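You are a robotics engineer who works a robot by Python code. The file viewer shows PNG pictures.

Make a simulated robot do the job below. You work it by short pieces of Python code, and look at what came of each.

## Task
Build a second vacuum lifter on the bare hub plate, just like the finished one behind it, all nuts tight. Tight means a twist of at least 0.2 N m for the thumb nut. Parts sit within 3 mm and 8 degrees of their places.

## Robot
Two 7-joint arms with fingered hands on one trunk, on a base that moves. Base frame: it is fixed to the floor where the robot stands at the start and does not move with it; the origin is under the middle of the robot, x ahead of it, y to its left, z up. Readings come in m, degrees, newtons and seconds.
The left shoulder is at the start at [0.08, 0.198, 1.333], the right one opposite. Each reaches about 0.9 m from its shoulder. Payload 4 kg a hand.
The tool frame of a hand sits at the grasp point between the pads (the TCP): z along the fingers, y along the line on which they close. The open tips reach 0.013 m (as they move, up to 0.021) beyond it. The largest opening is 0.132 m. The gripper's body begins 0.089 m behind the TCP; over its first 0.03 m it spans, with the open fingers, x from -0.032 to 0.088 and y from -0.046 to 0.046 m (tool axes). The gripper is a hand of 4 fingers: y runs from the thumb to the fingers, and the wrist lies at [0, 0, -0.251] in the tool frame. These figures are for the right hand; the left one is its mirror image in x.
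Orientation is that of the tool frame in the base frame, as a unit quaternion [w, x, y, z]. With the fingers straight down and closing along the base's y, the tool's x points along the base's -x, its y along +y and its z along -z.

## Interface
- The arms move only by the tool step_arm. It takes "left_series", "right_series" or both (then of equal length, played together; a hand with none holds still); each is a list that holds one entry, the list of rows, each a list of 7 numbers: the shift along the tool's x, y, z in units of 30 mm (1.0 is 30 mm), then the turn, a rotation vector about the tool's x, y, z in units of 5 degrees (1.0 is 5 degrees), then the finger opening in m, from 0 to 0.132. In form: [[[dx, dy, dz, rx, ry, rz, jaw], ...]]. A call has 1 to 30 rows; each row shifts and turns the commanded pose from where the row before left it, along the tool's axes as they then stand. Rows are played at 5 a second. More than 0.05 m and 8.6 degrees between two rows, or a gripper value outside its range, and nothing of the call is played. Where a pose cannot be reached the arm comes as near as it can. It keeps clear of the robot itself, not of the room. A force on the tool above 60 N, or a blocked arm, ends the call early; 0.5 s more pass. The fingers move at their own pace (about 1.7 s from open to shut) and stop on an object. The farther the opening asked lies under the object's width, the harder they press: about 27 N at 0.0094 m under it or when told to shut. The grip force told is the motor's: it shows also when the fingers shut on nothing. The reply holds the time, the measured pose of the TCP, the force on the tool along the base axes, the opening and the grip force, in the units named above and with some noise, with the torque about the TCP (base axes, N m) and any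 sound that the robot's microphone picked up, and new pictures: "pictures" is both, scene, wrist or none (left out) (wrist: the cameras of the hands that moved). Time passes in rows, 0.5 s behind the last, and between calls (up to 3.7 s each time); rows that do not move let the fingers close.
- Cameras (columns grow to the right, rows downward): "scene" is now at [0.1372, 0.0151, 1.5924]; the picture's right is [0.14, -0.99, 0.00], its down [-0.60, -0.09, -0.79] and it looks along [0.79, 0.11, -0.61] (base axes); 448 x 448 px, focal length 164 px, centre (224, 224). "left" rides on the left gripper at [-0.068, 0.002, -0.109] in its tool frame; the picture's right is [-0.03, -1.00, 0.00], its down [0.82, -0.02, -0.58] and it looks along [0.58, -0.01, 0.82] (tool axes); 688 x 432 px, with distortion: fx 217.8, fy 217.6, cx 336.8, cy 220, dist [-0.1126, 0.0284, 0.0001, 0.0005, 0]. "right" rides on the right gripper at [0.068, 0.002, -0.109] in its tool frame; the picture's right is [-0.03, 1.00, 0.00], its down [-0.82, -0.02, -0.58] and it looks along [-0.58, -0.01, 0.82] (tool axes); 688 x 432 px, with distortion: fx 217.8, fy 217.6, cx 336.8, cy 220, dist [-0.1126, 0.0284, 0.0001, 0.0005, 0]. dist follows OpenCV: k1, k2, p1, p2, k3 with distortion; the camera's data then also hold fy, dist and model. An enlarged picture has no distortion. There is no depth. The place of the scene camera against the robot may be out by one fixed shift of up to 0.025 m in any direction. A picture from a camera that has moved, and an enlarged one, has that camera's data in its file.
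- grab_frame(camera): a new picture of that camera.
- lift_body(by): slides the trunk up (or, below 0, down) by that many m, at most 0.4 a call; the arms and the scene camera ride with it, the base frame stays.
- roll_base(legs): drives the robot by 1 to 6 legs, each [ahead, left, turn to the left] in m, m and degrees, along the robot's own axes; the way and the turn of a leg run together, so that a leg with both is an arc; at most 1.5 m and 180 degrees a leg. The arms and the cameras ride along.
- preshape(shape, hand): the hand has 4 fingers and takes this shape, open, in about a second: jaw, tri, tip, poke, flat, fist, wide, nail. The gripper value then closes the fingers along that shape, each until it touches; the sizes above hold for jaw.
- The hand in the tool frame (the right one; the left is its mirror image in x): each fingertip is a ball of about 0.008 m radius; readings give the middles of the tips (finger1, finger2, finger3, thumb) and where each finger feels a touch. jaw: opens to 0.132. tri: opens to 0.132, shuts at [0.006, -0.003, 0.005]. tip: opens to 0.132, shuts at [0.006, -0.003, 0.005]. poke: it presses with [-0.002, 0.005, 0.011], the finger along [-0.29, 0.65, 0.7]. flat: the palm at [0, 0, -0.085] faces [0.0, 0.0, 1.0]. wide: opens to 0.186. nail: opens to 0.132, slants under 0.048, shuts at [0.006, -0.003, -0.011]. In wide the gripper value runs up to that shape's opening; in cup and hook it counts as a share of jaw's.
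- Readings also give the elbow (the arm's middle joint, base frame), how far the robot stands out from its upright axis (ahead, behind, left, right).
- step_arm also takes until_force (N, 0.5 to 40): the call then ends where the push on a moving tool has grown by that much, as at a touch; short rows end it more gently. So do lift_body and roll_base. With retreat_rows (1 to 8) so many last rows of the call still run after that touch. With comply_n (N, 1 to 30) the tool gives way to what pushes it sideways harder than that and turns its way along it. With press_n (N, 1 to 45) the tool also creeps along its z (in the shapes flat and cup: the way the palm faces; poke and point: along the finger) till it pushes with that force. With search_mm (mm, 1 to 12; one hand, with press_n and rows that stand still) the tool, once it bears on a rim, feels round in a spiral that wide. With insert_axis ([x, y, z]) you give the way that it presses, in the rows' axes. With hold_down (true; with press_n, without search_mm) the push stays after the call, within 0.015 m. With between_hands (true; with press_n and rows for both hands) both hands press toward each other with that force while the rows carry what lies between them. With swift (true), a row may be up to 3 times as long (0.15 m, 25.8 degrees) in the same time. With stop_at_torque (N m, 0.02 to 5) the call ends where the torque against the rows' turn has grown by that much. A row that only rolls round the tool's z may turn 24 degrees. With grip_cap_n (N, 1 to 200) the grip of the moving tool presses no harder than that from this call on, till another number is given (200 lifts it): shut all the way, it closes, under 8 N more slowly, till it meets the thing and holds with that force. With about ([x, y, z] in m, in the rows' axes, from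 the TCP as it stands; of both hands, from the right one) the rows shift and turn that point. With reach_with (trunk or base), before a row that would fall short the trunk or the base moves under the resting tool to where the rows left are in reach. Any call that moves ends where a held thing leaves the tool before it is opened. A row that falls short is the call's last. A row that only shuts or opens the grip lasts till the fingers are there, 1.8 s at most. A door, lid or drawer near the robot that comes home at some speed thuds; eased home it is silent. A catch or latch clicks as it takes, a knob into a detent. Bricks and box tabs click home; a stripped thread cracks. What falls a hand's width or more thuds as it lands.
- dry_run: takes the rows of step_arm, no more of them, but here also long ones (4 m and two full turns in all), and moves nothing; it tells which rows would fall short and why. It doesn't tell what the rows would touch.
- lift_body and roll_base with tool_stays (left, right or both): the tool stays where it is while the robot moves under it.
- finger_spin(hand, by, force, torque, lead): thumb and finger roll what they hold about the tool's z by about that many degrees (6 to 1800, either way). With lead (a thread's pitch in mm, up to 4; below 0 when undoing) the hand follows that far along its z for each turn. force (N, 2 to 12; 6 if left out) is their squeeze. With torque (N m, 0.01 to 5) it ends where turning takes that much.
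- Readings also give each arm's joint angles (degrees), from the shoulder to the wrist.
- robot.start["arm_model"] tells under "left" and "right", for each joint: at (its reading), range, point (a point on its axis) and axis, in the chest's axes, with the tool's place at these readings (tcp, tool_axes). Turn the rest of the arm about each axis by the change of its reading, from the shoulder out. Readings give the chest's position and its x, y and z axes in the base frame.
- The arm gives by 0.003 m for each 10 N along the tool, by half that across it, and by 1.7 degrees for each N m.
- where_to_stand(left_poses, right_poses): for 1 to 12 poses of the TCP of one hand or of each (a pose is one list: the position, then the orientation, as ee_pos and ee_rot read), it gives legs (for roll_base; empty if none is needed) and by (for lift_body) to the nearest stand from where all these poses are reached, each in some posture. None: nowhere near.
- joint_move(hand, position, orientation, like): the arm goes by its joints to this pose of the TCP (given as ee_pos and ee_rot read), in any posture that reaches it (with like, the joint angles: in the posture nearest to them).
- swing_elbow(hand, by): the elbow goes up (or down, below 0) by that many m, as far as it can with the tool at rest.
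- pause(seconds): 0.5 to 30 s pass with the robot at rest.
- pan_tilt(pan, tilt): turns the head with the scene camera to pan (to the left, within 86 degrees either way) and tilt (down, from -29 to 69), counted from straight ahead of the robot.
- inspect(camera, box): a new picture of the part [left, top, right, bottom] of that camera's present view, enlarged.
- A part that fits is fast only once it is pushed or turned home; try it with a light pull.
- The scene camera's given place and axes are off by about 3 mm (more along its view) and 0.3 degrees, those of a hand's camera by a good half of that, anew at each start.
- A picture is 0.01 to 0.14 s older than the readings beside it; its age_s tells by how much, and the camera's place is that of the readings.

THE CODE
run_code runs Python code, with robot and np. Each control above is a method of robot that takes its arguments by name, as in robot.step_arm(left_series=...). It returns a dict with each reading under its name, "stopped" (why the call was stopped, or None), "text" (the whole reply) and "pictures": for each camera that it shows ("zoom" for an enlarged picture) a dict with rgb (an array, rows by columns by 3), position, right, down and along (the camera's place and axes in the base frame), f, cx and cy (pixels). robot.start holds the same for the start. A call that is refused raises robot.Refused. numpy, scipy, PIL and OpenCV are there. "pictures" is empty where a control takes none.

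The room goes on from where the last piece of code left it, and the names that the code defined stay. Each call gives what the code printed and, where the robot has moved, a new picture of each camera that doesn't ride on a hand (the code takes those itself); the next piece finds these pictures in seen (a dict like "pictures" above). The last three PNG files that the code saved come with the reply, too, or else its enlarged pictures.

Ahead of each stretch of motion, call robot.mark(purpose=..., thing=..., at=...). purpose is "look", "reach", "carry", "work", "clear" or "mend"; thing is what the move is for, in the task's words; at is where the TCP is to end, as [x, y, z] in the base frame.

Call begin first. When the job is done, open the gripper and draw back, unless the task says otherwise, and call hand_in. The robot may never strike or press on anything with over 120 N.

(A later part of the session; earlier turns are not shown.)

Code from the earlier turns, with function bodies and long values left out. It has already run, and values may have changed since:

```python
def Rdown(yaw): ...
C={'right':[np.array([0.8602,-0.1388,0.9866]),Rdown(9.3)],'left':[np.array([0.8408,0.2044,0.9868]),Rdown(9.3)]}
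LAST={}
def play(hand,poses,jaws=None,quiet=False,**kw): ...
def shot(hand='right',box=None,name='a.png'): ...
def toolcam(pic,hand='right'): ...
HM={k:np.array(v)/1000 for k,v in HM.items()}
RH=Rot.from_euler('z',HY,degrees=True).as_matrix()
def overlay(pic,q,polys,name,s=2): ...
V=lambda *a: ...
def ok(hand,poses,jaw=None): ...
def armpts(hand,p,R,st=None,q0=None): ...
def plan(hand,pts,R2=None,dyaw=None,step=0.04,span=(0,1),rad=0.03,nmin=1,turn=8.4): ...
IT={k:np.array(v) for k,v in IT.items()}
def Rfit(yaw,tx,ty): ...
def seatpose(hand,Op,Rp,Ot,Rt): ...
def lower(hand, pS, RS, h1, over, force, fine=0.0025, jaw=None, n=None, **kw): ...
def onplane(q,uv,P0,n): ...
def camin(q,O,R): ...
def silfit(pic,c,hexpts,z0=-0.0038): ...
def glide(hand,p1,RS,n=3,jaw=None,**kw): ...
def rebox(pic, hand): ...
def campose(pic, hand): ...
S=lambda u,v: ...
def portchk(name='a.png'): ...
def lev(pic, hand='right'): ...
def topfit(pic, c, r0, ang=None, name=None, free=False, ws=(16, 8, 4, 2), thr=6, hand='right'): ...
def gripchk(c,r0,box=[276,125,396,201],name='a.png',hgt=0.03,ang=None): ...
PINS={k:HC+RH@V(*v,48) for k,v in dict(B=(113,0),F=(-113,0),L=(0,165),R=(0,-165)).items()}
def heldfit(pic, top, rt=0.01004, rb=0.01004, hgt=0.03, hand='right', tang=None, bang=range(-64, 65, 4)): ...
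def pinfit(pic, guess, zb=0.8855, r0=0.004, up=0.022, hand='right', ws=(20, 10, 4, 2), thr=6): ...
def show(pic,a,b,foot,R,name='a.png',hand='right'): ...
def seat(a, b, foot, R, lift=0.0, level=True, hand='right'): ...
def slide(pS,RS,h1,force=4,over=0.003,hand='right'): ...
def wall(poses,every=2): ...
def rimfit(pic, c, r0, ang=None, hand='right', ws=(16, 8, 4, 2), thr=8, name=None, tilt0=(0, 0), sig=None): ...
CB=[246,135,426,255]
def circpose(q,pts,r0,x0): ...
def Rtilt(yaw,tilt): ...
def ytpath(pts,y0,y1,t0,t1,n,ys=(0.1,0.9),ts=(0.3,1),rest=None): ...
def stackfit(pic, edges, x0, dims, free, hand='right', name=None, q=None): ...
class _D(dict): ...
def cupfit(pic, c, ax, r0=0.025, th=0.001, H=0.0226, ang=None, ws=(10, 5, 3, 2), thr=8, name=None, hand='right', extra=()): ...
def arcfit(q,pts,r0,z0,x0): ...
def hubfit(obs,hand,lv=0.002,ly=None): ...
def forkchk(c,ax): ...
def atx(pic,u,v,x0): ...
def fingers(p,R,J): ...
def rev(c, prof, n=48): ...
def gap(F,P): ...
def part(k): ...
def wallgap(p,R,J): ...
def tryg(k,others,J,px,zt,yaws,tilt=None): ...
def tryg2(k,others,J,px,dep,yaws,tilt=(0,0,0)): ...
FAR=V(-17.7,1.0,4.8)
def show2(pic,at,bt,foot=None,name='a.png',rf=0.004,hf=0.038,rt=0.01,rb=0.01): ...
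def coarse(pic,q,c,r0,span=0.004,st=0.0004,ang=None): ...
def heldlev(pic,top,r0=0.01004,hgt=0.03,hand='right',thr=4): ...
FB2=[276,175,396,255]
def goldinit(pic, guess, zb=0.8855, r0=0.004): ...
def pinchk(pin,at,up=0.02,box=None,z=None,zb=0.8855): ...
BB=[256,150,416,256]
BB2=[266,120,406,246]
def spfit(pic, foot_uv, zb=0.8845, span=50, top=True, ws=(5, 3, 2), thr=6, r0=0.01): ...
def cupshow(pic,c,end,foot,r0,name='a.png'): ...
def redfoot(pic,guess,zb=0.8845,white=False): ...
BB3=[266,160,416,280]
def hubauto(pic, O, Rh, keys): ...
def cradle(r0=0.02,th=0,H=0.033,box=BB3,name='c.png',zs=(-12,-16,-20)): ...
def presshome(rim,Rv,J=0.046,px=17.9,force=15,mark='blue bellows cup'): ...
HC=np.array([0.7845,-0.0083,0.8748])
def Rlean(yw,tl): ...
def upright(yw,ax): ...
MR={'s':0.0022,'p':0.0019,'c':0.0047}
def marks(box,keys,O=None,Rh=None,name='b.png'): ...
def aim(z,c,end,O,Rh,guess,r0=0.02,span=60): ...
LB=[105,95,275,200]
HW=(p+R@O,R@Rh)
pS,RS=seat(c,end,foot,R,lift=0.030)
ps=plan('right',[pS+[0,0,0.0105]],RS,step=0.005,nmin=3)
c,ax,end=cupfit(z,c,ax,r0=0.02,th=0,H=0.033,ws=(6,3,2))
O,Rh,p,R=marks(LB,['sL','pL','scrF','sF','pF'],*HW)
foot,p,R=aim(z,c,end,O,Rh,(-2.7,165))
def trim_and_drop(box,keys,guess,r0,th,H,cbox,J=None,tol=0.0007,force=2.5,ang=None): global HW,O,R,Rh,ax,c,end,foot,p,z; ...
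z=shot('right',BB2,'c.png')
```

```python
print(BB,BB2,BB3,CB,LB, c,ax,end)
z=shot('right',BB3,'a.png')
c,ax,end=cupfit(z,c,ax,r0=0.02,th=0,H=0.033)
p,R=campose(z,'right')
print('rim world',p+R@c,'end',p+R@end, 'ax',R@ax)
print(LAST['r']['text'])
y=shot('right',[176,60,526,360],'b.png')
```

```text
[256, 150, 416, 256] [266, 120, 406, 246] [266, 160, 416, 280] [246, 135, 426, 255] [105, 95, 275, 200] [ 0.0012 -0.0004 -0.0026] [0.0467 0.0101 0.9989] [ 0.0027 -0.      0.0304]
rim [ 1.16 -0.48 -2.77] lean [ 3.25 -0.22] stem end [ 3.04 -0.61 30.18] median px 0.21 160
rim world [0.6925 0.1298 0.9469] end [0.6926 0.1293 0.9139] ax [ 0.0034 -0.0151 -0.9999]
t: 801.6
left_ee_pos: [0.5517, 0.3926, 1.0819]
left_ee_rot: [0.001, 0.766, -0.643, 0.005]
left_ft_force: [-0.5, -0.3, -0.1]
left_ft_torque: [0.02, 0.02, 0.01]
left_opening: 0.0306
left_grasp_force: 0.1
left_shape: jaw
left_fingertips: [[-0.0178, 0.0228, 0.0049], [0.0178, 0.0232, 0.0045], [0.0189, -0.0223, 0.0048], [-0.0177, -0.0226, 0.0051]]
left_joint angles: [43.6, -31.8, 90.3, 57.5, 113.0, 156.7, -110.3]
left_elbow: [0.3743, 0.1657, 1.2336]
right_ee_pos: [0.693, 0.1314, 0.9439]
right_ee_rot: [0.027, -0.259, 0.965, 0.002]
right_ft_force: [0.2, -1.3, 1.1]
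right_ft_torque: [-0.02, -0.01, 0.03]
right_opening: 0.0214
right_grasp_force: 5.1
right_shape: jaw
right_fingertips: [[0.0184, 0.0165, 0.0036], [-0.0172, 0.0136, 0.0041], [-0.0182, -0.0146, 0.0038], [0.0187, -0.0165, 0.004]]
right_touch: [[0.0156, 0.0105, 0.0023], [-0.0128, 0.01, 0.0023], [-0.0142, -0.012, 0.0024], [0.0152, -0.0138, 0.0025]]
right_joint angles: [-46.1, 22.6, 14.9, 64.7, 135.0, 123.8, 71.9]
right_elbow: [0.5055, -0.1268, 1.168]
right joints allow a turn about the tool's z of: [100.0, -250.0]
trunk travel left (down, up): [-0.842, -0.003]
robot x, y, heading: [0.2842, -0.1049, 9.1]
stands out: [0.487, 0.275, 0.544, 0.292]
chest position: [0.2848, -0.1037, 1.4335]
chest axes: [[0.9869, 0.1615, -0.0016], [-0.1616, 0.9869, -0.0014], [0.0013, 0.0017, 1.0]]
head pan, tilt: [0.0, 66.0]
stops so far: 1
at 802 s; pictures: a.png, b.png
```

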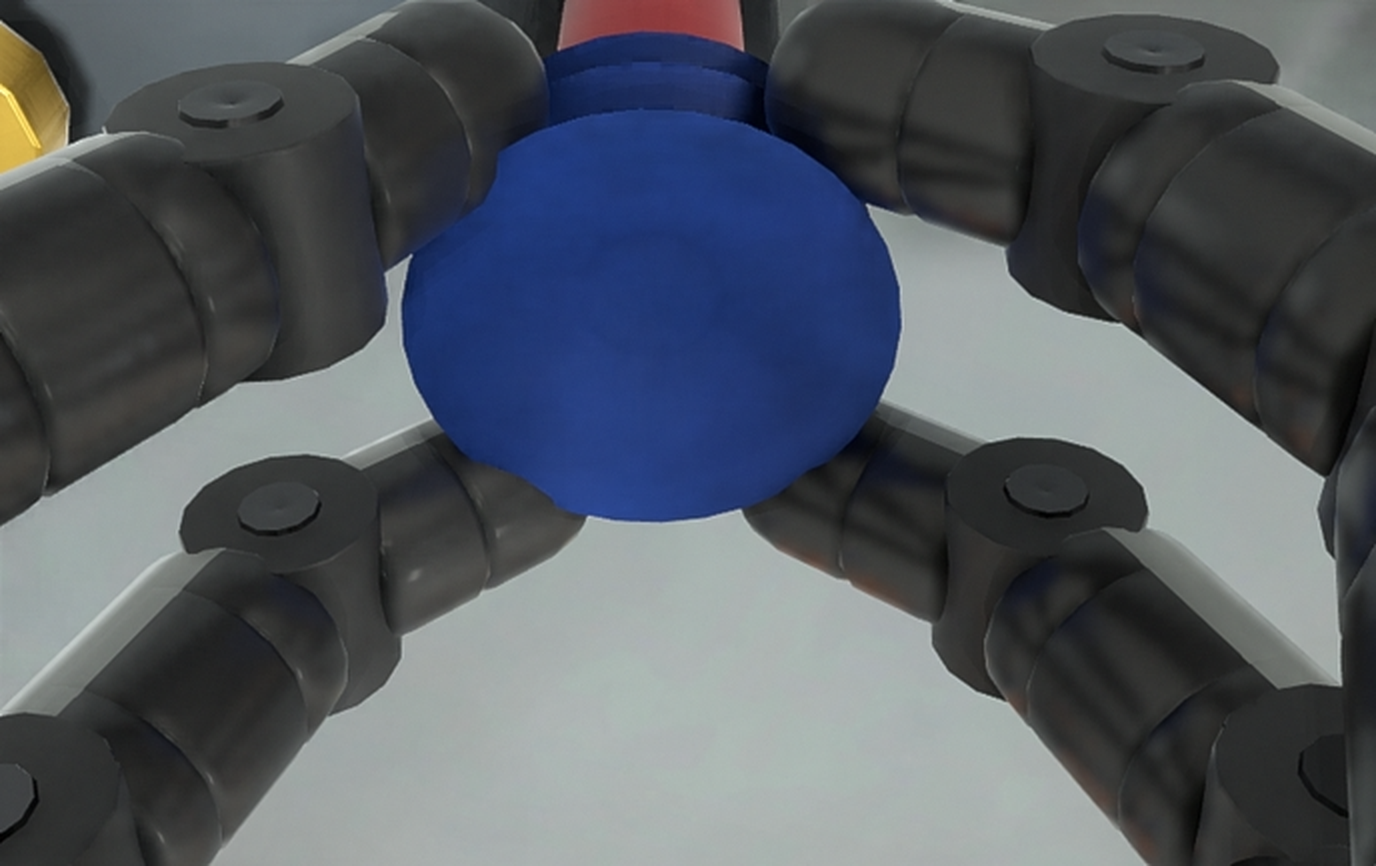

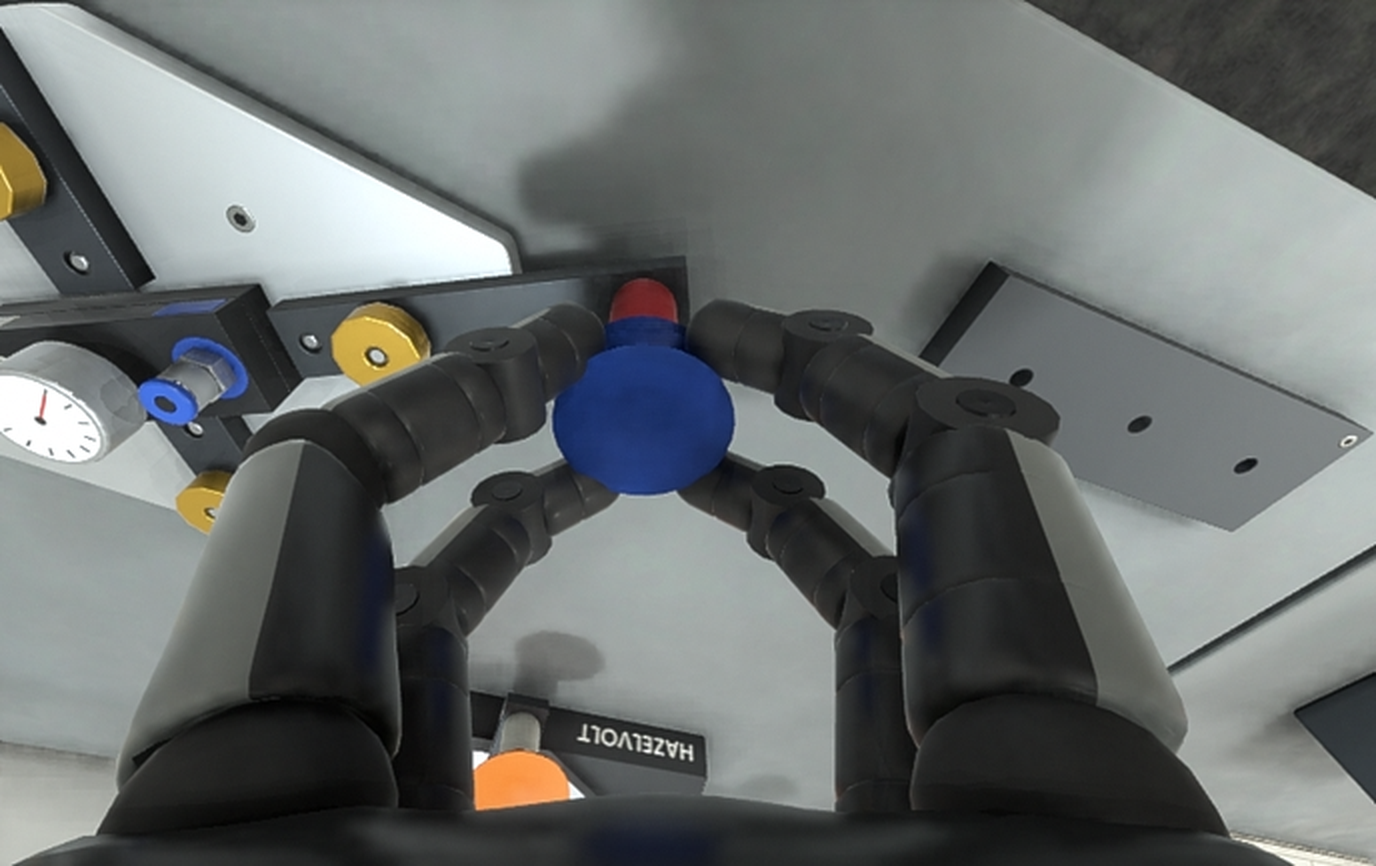

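```python
rim=C['right'][0]+C['right'][1]@c
print(rim)
r=presshome(rim,Rdown(30))
print(r['text'])
```

```text
[0.6917 0.1272 0.9455]
t=804.7 right pos [0.7071 0.1366 0.9645] d(mm) [-0.7  1.4  1.7] yaw 30.02 drot [-0.3  -0.2   0.02] F [-0.4, -0.1, 0.6] T [-0.02, -0.03, 0.02] open 0.0134 grip 0.1 stopped None
    right_fingertips: [[0.0176, 0.016, 0.0053], [-0.0179, 0.0152, 0.0054], [-0.0173, -0.0152, 0.0051], [0.0186, -0.0142, 0.0041]]
    right_joint angles: [-44.3, 27.8, 15.3, 59.3, 133.8, 128.4, 67.5]
    right joints allow a turn about the tool's z of: [100.0, -250.0]
    chest position: [0.285, -0.1035, 1.4335]
    stops so far: 1
t=806.8 right pos [0.7094 0.1385 0.9619] d(mm) [ 1.6  3.3 16.1] yaw 30.02 drot [-0.03  0.11  0.02] F [-0.9, -0.4, -0.4] T [0.03, 0.01, 0.0] open 0.0002 grip 12.1 stopped stopped in row 7 (right hand): the force on the tool changed by as much as was asked; the commanded pose now lies on the row's line, as far along as the tool got
    right_fingertips: [[0.0166, 0.0065, 0.0054], [-0.0182, 0.0056, 0.0047], [-0.0182, -0.0051, 0.0055], [0.0191, -0.0021, 0.0059]]
    right_joint angles: [-44.2, 28.4, 14.6, 58.9, 134.7, 127.3, 68.2]
    right joints allow a turn about the tool's z of: [100.0, -250.0]
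    chest position: [0.2862, -0.102, 1.4322]
    heard: snap
    stops so far: 1
    stopped in row 7 (right hand): the force on the tool changed by as much as was asked; the commanded pose now lies on the row's line, as far along as the tool got
t: 806.8
left_ee_pos: [0.553, 0.3929, 1.0821]
left_ee_rot: [0.001, 0.766, -0.643, 0.005]
left_ft_force: [0.5, -0.1, -0.2]
left_ft_torque: [-0.01, 0.03, 0.01]
left_opening: 0.0306
left_grasp_force: 0.0
left_shape: jaw
left_fingertips: [[-0.0178, 0.0228, 0.0049], [0.0178, 0.0232, 0.0045], [0.0189, -0.0223, 0.0048], [-0.0177, -0.0226, 0.0051]]
left_joint angles: [43.7, -32.0, 90.6, 57.5, 112.9, 156.8, -110.4]
left_elbow: [0.3736, 0.1601, 1.2372]
right_ee_pos: [0.7094, 0.1385, 0.9619]
right_ee_rot: [-0.001, -0.259, 0.966, 0.0]
right_ft_force: [-0.9, -0.4, -0.4]
right_ft_torque: [0.03, 0.01, 0.0]
right_opening: 0.0002
right_grasp_force: 12.1
right_shape: jaw
right_fingertips: [[0.0166, 0.0065, 0.0054], [-0.0182, 0.0056, 0.0047], [-0.0182, -0.0051, 0.0055], [0.0191, -0.0021, 0.0059]]
right_joint angles: [-44.2, 28.4, 14.6, 58.9, 134.7, 127.3, 68.2]
right_elbow: [0.5249, -0.1107, 1.1873]
right joints allow a turn about the tool's z of: [100.0, -250.0]
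trunk travel left (down, up): [-0.843, -0.003]
robot x, y, heading: [0.2843, -0.1049, 9.1]
stands out: [0.514, 0.275, 0.544, 0.291]
chest position: [0.2862, -0.102, 1.4322]
chest axes: [[0.9869, 0.1615, -0.0027], [-0.1615, 0.9869, -0.002], [0.0024, 0.0024, 1.0]]
head pan, tilt: [0.0, 66.0]
heard: snap
stops so far: 1
stopped in row 7 (right hand): the force on the tool changed by as much as was asked; the commanded pose now lies on the row's line, as far along as the tool got
at 807 s; pictures: scene
```

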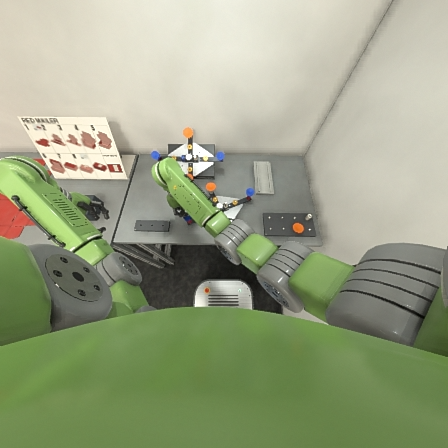

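```python
for yw in (-81,):
  for tl in [(0,0,0),(0,-4,0),(0,-7,0),(0,4,0)]:
    tryg2('w2',['o2'],0.029,-17.7,6,range(-120,-40,3),tl)
```

```text
w2 0.029 -17.7 6 (0, 0, 0) [(23.8, -117, 'o2', 9.2), (23.4, -120, 'o2', 8.7), (22.5, -114, 'o2', 9.7), (20.7, -111, 'o2', 10.2), (20.0, -42, 'o2', 8.4), (19.7, -45, 'o2', 9.0)]
w2 0.029 -17.7 6 (0, -4, 0) [(23.5, -117, 'o2', 14.1), (23.2, -120, 'o2', 12.1), (21.5, -114, 'o2', 16.2), (19.7, -42, 'o2', 11.2), (19.4, -111, 'o2', 18.3), (19.2, -45, 'o2', 13.2)]
w2 0.029 -17.7 6 (0, -7, 0) [(23.1, -117, 'o2', 16.2), (23.0, -120, 'o2', 14.2), (20.7, -114, 'o2', 18.4), (19.5, -42, 'o2', 13.2), (18.7, -45, 'o2', 15.3), (18.6, -111, 'o2', 20.6)]
w2 0.029 -17.7 6 (0, 4, 0) [(24.1, -117, 'o2', -5.4), (23.7, -114, 'o2', -5.4), (23.6, -120, 'o2', -5.4), (22.1, -111, 'o2', -5.4), (20.5, -108, 'o2', -5.4), (20.3, -42, 'o2', -5.4)]
at 807 s; pictures: none, as the robot has not moved
```

```python
C0=[C['right'][0].copy(),C['right'][1].copy()]
top=np.array([0.809,-0.4538,0.9044])
for yw in (-60,-70,-81,-95,-110):
    Rg=Rlean(yw,-6); pg=top-[0,0,0.006]-Rg@FAR
    F=fingers(pg,Rg,0.029)
    print('yaw',yw,'o2',gap(F,part('o2')),'wall',wallgap(pg,Rg,0.029), pg.round(4))
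    C['right']=[C0[0].copy(),C0[1].copy()]
    ps=plan('right',[C0[0]+[0,0,0.04],pg+[-0.02,0.06,0.10],pg+[0,0,0.022]],Rg,span=(0.05,0.9))
    print(len(ps),ok('right',ps)); wall(ps)
    pF=np.r_[PINS['F'][:2],0.9148-0.006]-Rg@FAR
    q0,e,P=armpts('right',pF,Rg,q0=LAST['r']['right_joint angles']); print('at F',np.round(q0),e)
C['right']=C0
```

```text
yaw -60 o2 12.9 wall 25.6 [ 0.7991 -0.4386  0.9013]
19 True
joints to wall [np.float64(0.277), np.float64(0.277), np.float64(0.277), np.float64(0.271), np.float64(0.268), np.float64(0.273), np.float64(0.235), np.float64(0.162), np.float64(0.108), np.float64(0.084), np.float64(0.084)] last [[ 0.396 -0.284  1.532]
 [ 0.396 -0.284  1.432]
 [ 0.402 -0.286  1.265]
 [ 0.498 -0.319  1.126]
 [ 0.597 -0.352  1.118]
 [ 0.786 -0.416  1.173]
 [ 0.79  -0.422  1.104]] [ 28.   2.  22.  81. 131. 126.  86.]
at F [-34.  -1.  14.  94. 121. 138. 138.] 0.0003538131452364128
yaw -70 o2 9.2 wall 33.0 [ 0.8019 -0.4371  0.9013]
19 True
joints to wall [np.float64(0.277), np.float64(0.277), np.float64(0.277), np.float64(0.272), np.float64(0.268), np.float64(0.274), np.float64(0.237), np.float64(0.164), np.float64(0.11), np.float64(0.086), np.float64(0.086)] last [[ 0.396 -0.284  1.532]
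 [ 0.396 -0.284  1.432]
 [ 0.407 -0.288  1.265]
 [ 0.504 -0.319  1.127]
 [ 0.603 -0.351  1.118]
 [ 0.793 -0.412  1.173]
 [ 0.795 -0.419  1.104]] [ 27.   4.  20.  81. 130. 127.  96.]
at F [-33.   0.  13.  93. 120. 140. 147.] 0.0003810256022383721
yaw -81 o2 7.5 wall 33.8 [ 0.8052 -0.4361  0.9013]
19 True
joints to wall [np.float64(0.277), np.float64(0.277), np.float64(0.277), np.float64(0.272), np.float64(0.269), np.float64(0.274), np.float64(0.238), np.float64(0.165), np.float64(0.111), np.float64(0.087), np.float64(0.087)] last [[ 0.396 -0.284  1.532]
 [ 0.396 -0.284  1.432]
 [ 0.413 -0.29   1.265]
 [ 0.511 -0.32   1.128]
 [ 0.61  -0.351  1.119]
 [ 0.801 -0.41   1.173]
 [ 0.802 -0.417  1.104]] [ 27.   6.  18.  81. 128. 129. 106.]
at F [-33.   2.  12.  92. 120. 141. 156.] 0.0004135202626821646
yaw -95 o2 9.8 wall 32.7 [ 0.8096 -0.4357  0.9013]
20 True
joints to wall [np.float64(0.277), np.float64(0.277), np.float64(0.277), np.float64(0.275), np.float64(0.27), np.float64(0.273), np.float64(0.263), np.float64(0.194), np.float64(0.131), np.float64(0.094), np.float64(0.086)] last [[ 0.396 -0.284  1.532]
 [ 0.396 -0.284  1.432]
 [ 0.423 -0.292  1.267]
 [ 0.521 -0.322  1.129]
 [ 0.62  -0.352  1.119]
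 [ 0.812 -0.41   1.173]
 [ 0.811 -0.417  1.104]] [ 26.  10.  15.  81. 127. 131. 119.]
at F [-32.   4.  11.  91. 119. 143. 169.] 0.00045929850990168437
yaw -110 o2 17.2 wall 21.4 [ 0.8143 -0.4364  0.9013]
22 True
joints to wall [np.float64(0.277), np.float64(0.277), np.float64(0.277), np.float64(0.277), np.float64(0.272), np.float64(0.272), np.float64(0.275), np.float64(0.242), np.float64(0.178), np.float64(0.123), np.float64(0.09), np.float64(0.083)] last [[ 0.396 -0.284  1.532]
 [ 0.396 -0.284  1.432]
 [ 0.431 -0.295  1.268]
 [ 0.531 -0.325  1.133]
 [ 0.631 -0.354  1.122]
 [ 0.823 -0.412  1.173]
 [ 0.821 -0.419  1.104]] [ 26.  12.  13.  79. 125. 132. 133.]
at F [-30.  18. -12. 102. 112. 153. 172.] 11.789011456316821
at 807 s; pictures: scene
```

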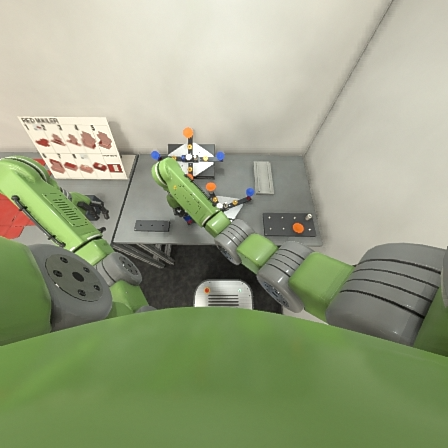

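```python
Rg=Rlean(-60,-5); top=np.array([0.809,-0.4538,0.9044]); pg=top-[0,0,0.006]-Rg@FAR
print(wallgap(pg,Rg,0.031),gap(fingers(pg,Rg,0.031),part('o2')))
robot.mark(purpose='reach',thing='white spacer',at=[float(x) for x in pg])
p0=C['right'][0]
ps=plan('right',[p0+[0,-0.005,0.05],pg+[-0.012,0.04,0.10],pg+[0,0,0.020]],Rg,span=(0.08,0.85))
print(len(ps),ok('right',ps))
js=[0.0]*3+[0.031]*(len(ps)-3)
r=play('right',ps+[ps[-1]],js+[0.031])
z=shot('right',[256,150,416,270],'a.png')
y=shot('right',None,'b.png')
```

```text
24.5 13.0
19 True
t=811.7 right pos [ 0.7981 -0.4379  0.9265] d(mm) [-1.   0.8  4.9] yaw -59.79 drot [-0.27 -0.4   0.21] F [0.1, -0.7, -0.3] T [-0.04, 0.0, 0.0] open 0.0308 grip 0.0 stopped None
    right_fingertips: [[0.0182, 0.0221, 0.005], [-0.0181, 0.0246, 0.0048], [-0.0181, -0.0232, 0.0059], [0.017, -0.0237, 0.0051]]
    right_joint angles: [27.8, 0.1, 26.9, 78.3, 132.1, 126.0, 86.0]
    right joints allow a turn about the tool's z of: [90.0, -270.0]
    chest position: [0.2849, -0.1047, 1.4329]
    stops so far: 1
at 812 s; pictures: scene, a.png, b.png
```

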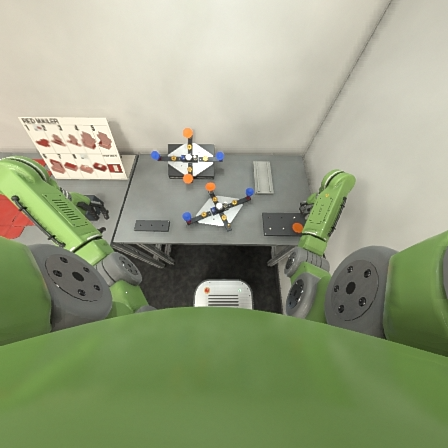

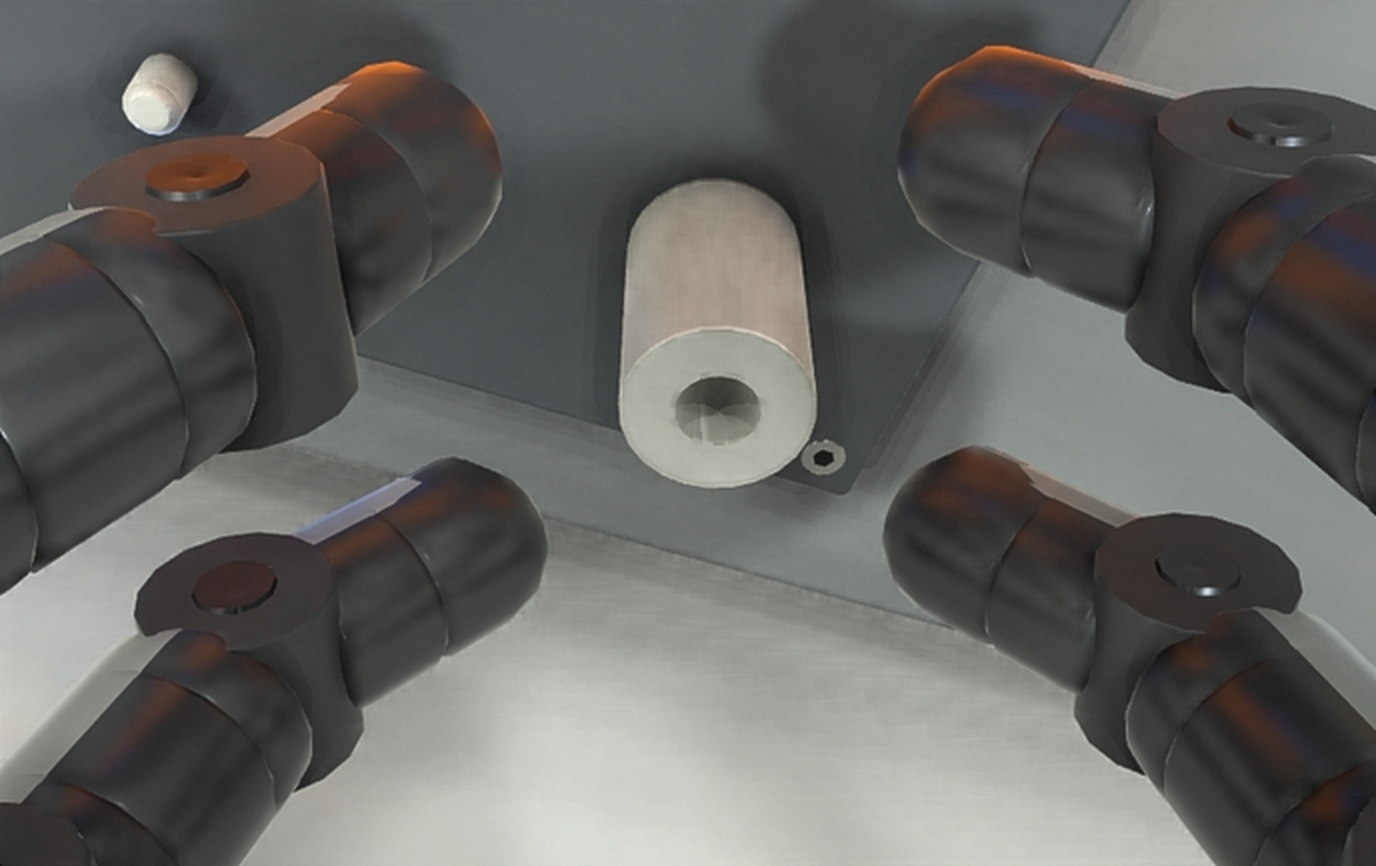

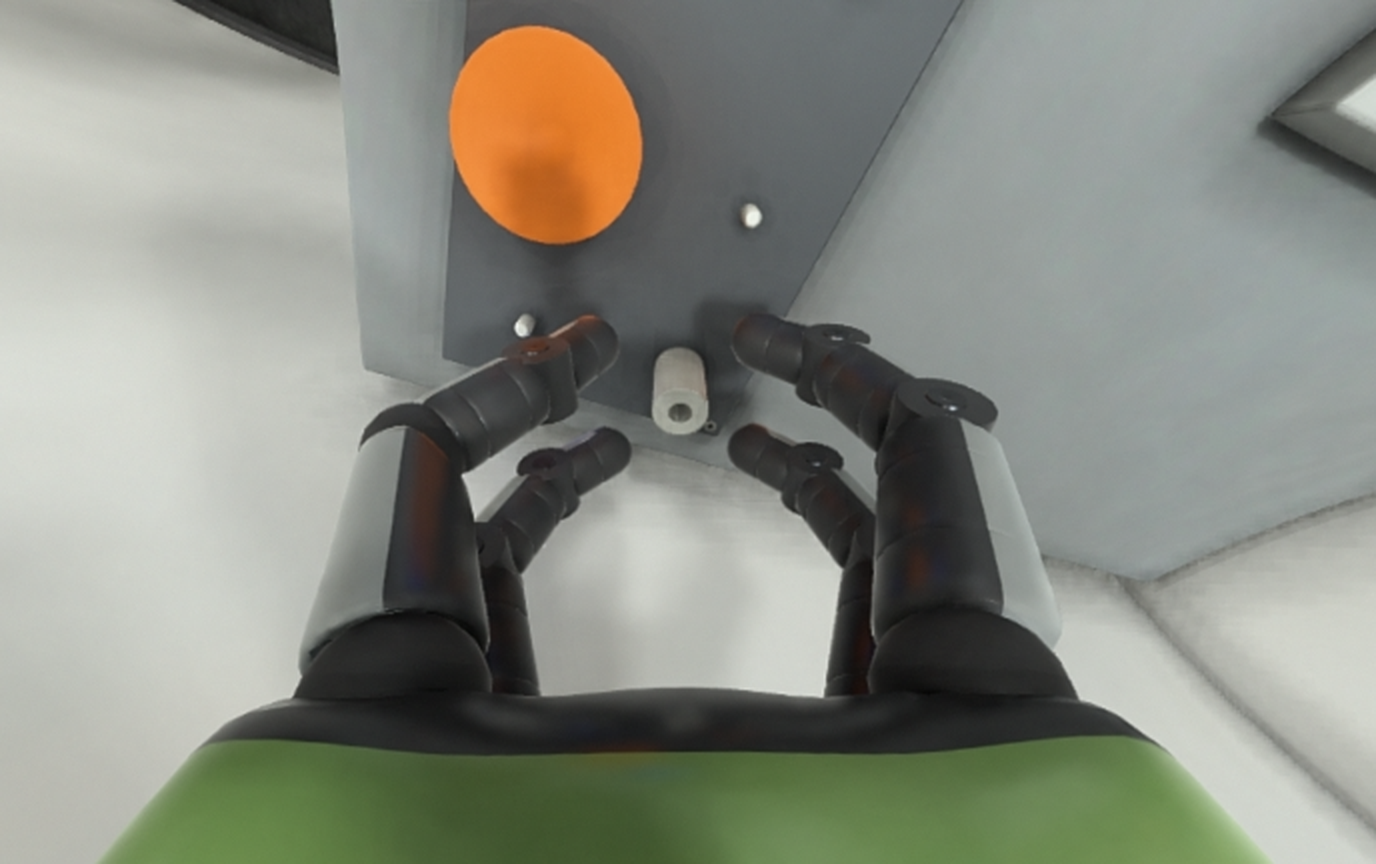

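```python
q,p,R=lev(z)
c0=coarse(z,q,top-p,0.01,span=0.005)
w,t,r_=topfit(z,c0+p,0.01,name='a.png',ws=(8,4,2))
print('need (world mm)',((w-[0,0,0.006])-(p+R@FAR))*1000)
z2=shot('right',[215,0,335,130],'b.png')
q2,p2,R2=lev(z2); c0=coarse(z2,q2,IT['o2'][:3]-p2,0.025,span=0.006,st=0.0006)
wo,to,ro=topfit(z2,c0+p2,0.025,name='b.png',ws=(10,6,3,2))
```

```text
world [ 0.8096 -0.4527  0.9044] tool [-16.23   1.94  25.39] r 10.28
need (world mm) [  1.1074   0.1013 -26.6301]
world [ 0.738  -0.3977  0.897 ] tool [ 67.63 -32.19  24.81] r 25.35
at 812 s; pictures: a.png, b.png
```

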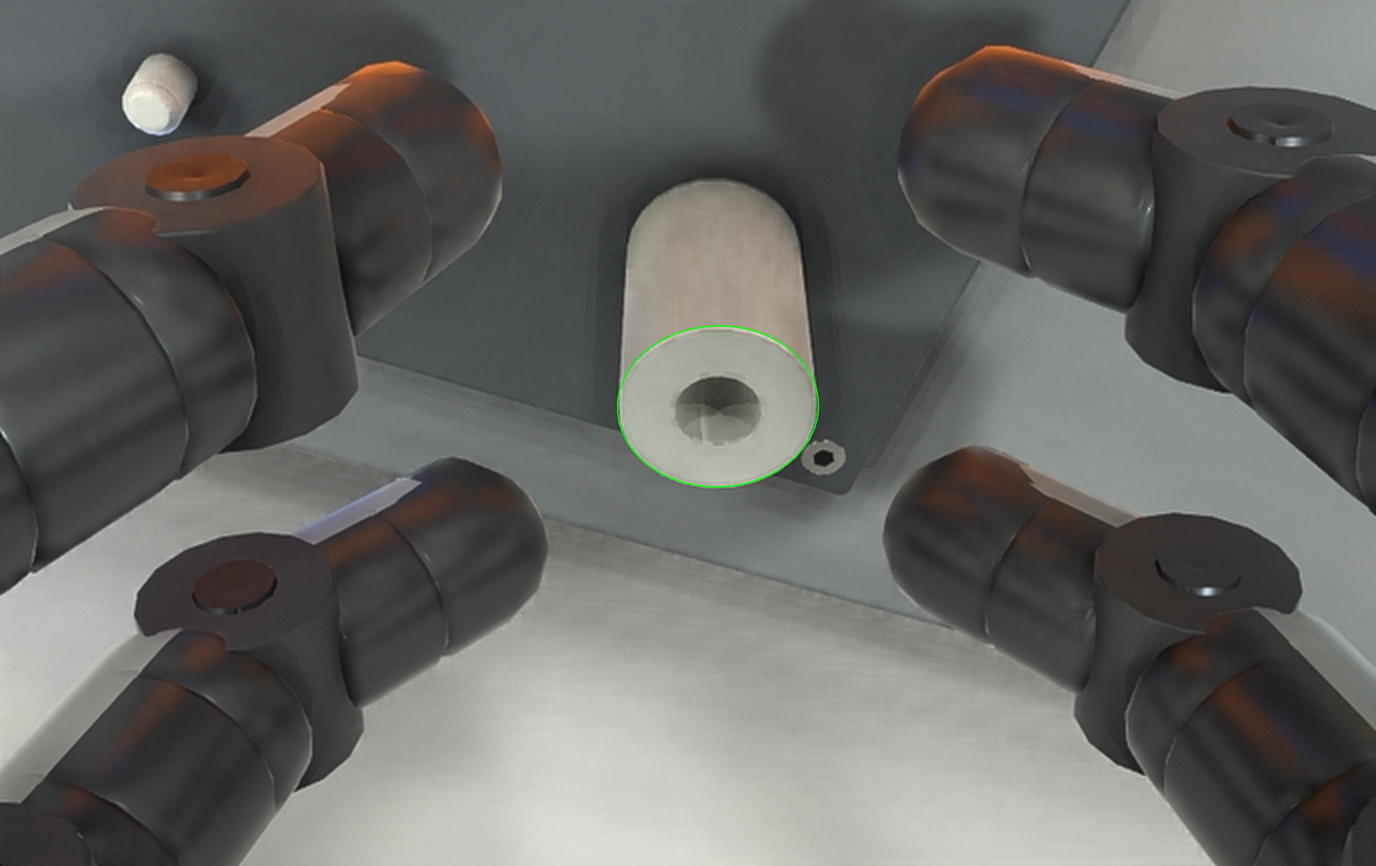

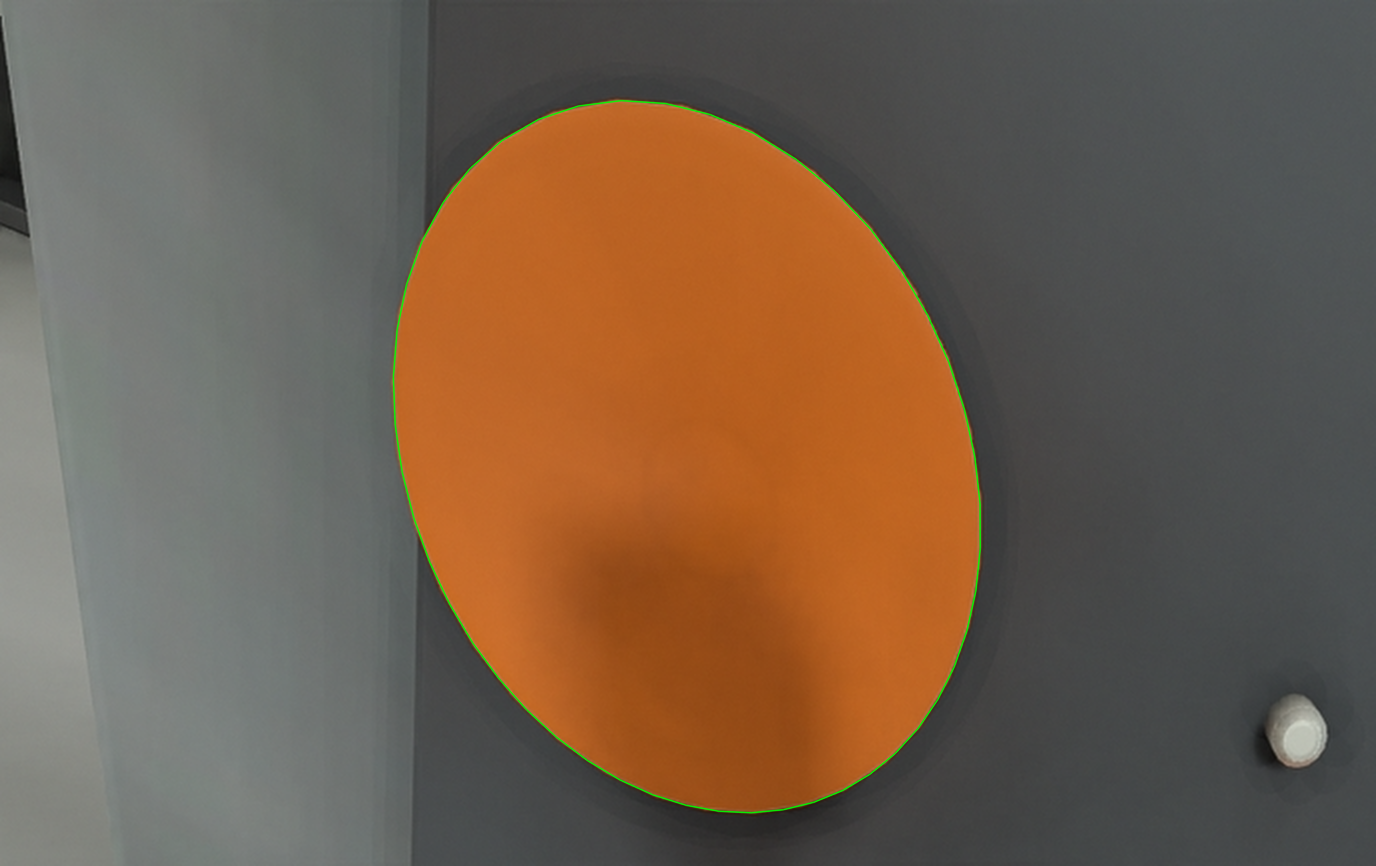

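```python
w,t,r_=topfit(z,w,0.0101,free=True,ws=(4,2))
d=(w-[0,0,0.006])-(p+R@FAR); print(d*1000)
pc,Rc=C['right']; p1=pc+d*[0.9,0.9,1]
ps=[(pc+(p1-pc)*np.array([a,a,b]),Rc) for a,b in[(0.6,0.25),(1,0.6),(1,0.9),(1,1),(1,1)]]
r=play('right',ps,0.031,until_force=4)
z=shot('right',FB2,'a.png'); q,p,R=lev(z)
at,bt=heldlev(z,V(-17.2,1,-1.2)); show2(z,at,bt)
print('axis at tip height',(at+(bt-at)*((0.0048-at[2])/(bt[2]-at[2])))*1000, FAR*1000)
```

```text
world [ 0.8088 -0.4513  0.9065] tool [-14.85   1.94  23.13] r 10.1
[  0.2942   1.4684 -24.5096]
t=813.8 right pos [ 0.8003 -0.4355  0.9014] d(mm) [0.9 1.8 4.3] yaw -59.80 drot [-0.21 -0.3   0.2 ] F [-0.5, 0.1, -1.0] T [0.03, 0.05, 0.02] open 0.0308 grip 0.1 stopped None
    right_fingertips: [[0.0182, 0.0221, 0.005], [-0.0181, 0.0246, 0.0048], [-0.0181, -0.0232, 0.0059], [0.017, -0.0237, 0.0051]]
    right_joint angles: [27.5, 1.5, 23.2, 76.6, 135.7, 120.0, 90.1]
    right joints allow a turn about the tool's z of: [80.0, -270.0]
    chest position: [0.2849, -0.1047, 1.4329]
    stops so far: 1
top [-17.25  -0.17  -0.5 ] bottom [-15.18  -0.36  29.43] lean deg (base x,y) [ 0.45 -1.2 ]
axis at tip height [-16.8819  -0.2015   4.8   ] [-17.7   1.    4.8]
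at 814 s; pictures: scene, a.png
```

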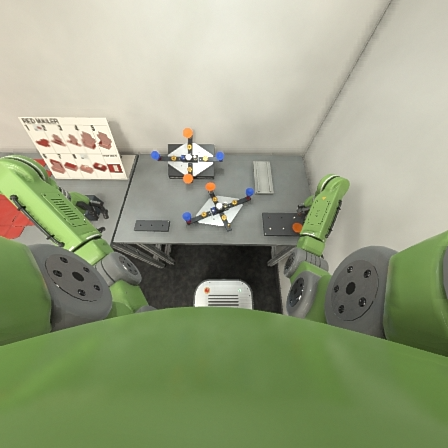

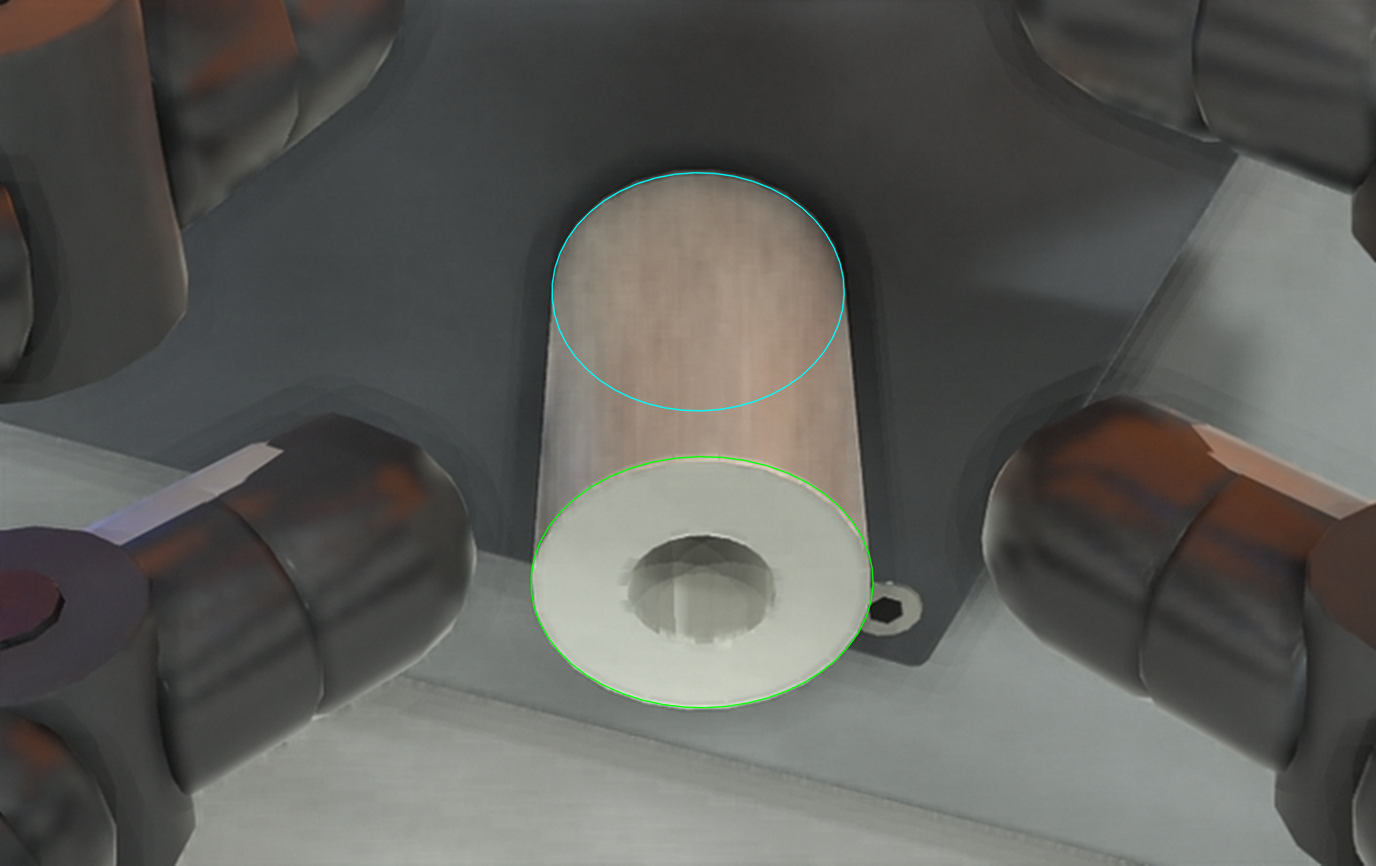

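```python
pc,Rc=C['right']; p1=pc+Rc@V(0.4,-0.9,0.5)
r=play('right',[(p1,Rc)]*5,[0.029,0.024,0.016,0.008,0.0],grip_cap_n=10)
z=shot('right',FB2,'a.png'); at,bt=heldlev(z,at+V(0,1,0)); show2(z,at,bt)
print('axis at tip height',(at+(bt-at)*((0.0048-at[2])/(bt[2]-at[2])))*1000, FAR*1000)
```

```text
t=825.3 right pos [ 0.7984 -0.4372  0.9001] d(mm) [-0.   0.3  3.5] yaw -59.80 drot [-0.21 -0.3   0.2 ] F [-0.5, 0.4, 0.0] T [-0.01, 0.0, -0.01] open 0.0123 grip 10.5 stopped None
    right_mean force: [0.11, -0.02, 0.02]
    right_fingertips: [[0.0177, 0.0052, 0.0014], [-0.0179, 0.0142, 0.0047], [-0.0184, -0.0153, 0.0055], [0.0184, -0.0082, 0.0032]]
    right_touch: [-, [-0.0181, 0.0094, 0.0056], [-0.0178, -0.0083, 0.005], -]
    right_joint angles: [27.6, 1.4, 23.1, 76.8, 135.8, 119.8, 90.2]
    right joints allow a turn about the tool's z of: [80.0, -270.0]
    chest position: [0.2849, -0.1047, 1.4329]
    stops so far: 1
top [-17.87   1.05  -3.18] bottom [-15.7    0.8   26.75] lean deg (base x,y) [ 0.35 -1.18]
axis at tip height [-17.2898   0.9804   4.8   ] [-17.7   1.    4.8]
at 825 s; pictures: scene, a.png
```

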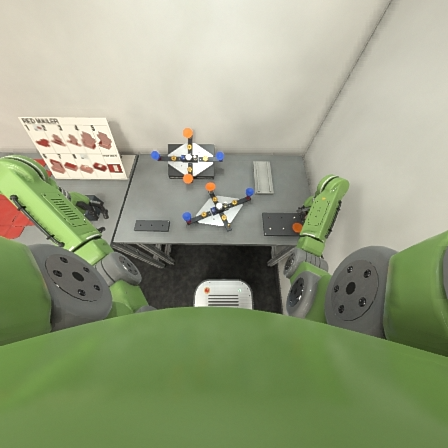

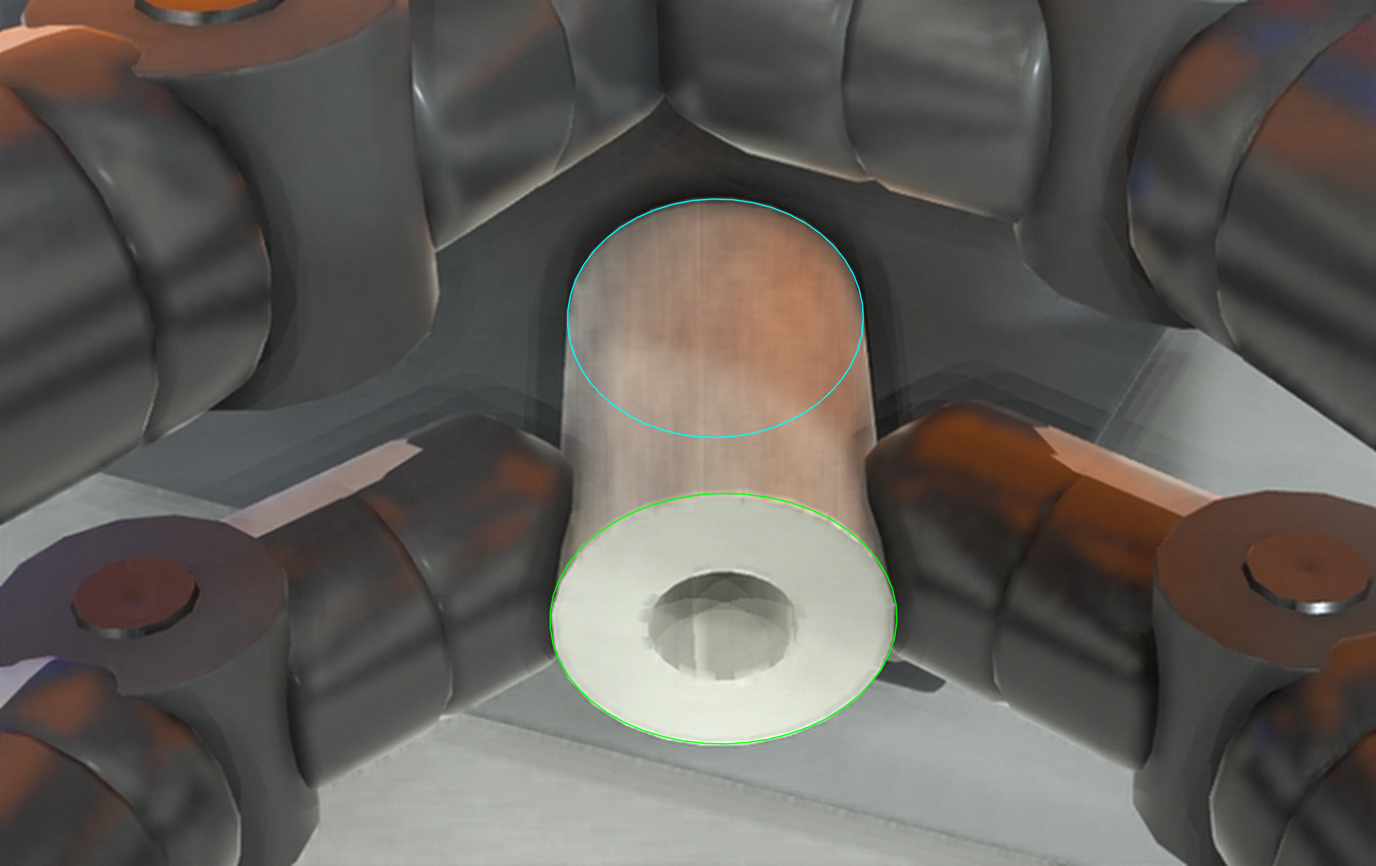

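```python
pF=np.r_[PINS['F'][:2],0.8848]-Rg@bt
robot.mark(purpose='carry',thing='white spacer to the front pin',at=[float(x) for x in pF])
pc,Rc=C['right']
r=play('right',[(pc,Rc),(pc+[0,0,0.0005],Rc),(pc+[0,0,0.0015],Rc)],0.010,grip_cap_n=10)
z=shot('right',FB2,'a.png'); at,bt=heldlev(z,at); show2(z,at,bt)
```

```text
t=827.3 right pos [ 0.7995 -0.4358  0.9017] d(mm) [1.1 1.7 3.6] yaw -59.69 drot [-0.23 -0.55  0.31] F [-0.3, 0.3, 1.0] T [-0.04, -0.03, -0.01] open 0.0102 grip 0.1 stopped None
    right_fingertips: [[0.0178, 0.0118, 0.0058], [-0.0179, 0.0153, 0.0057], [-0.0175, -0.0159, 0.0061], [0.0186, -0.0126, 0.0046]]
    right_touch: [-, [-0.0184, 0.0087, 0.0055], [-0.0182, -0.0089, 0.0063], -]
    right_joint angles: [27.4, 1.2, 23.2, 76.9, 135.7, 120.0, 90.2]
    right joints allow a turn about the tool's z of: [80.0, -270.0]
    chest position: [0.2849, -0.1047, 1.4329]
    stops so far: 1
top [-17.97   1.08  -2.05] bottom [-15.83   1.02  27.88] lean deg (base x,y) [ 0.64 -1.06]
at 827 s; pictures: scene, a.png
```

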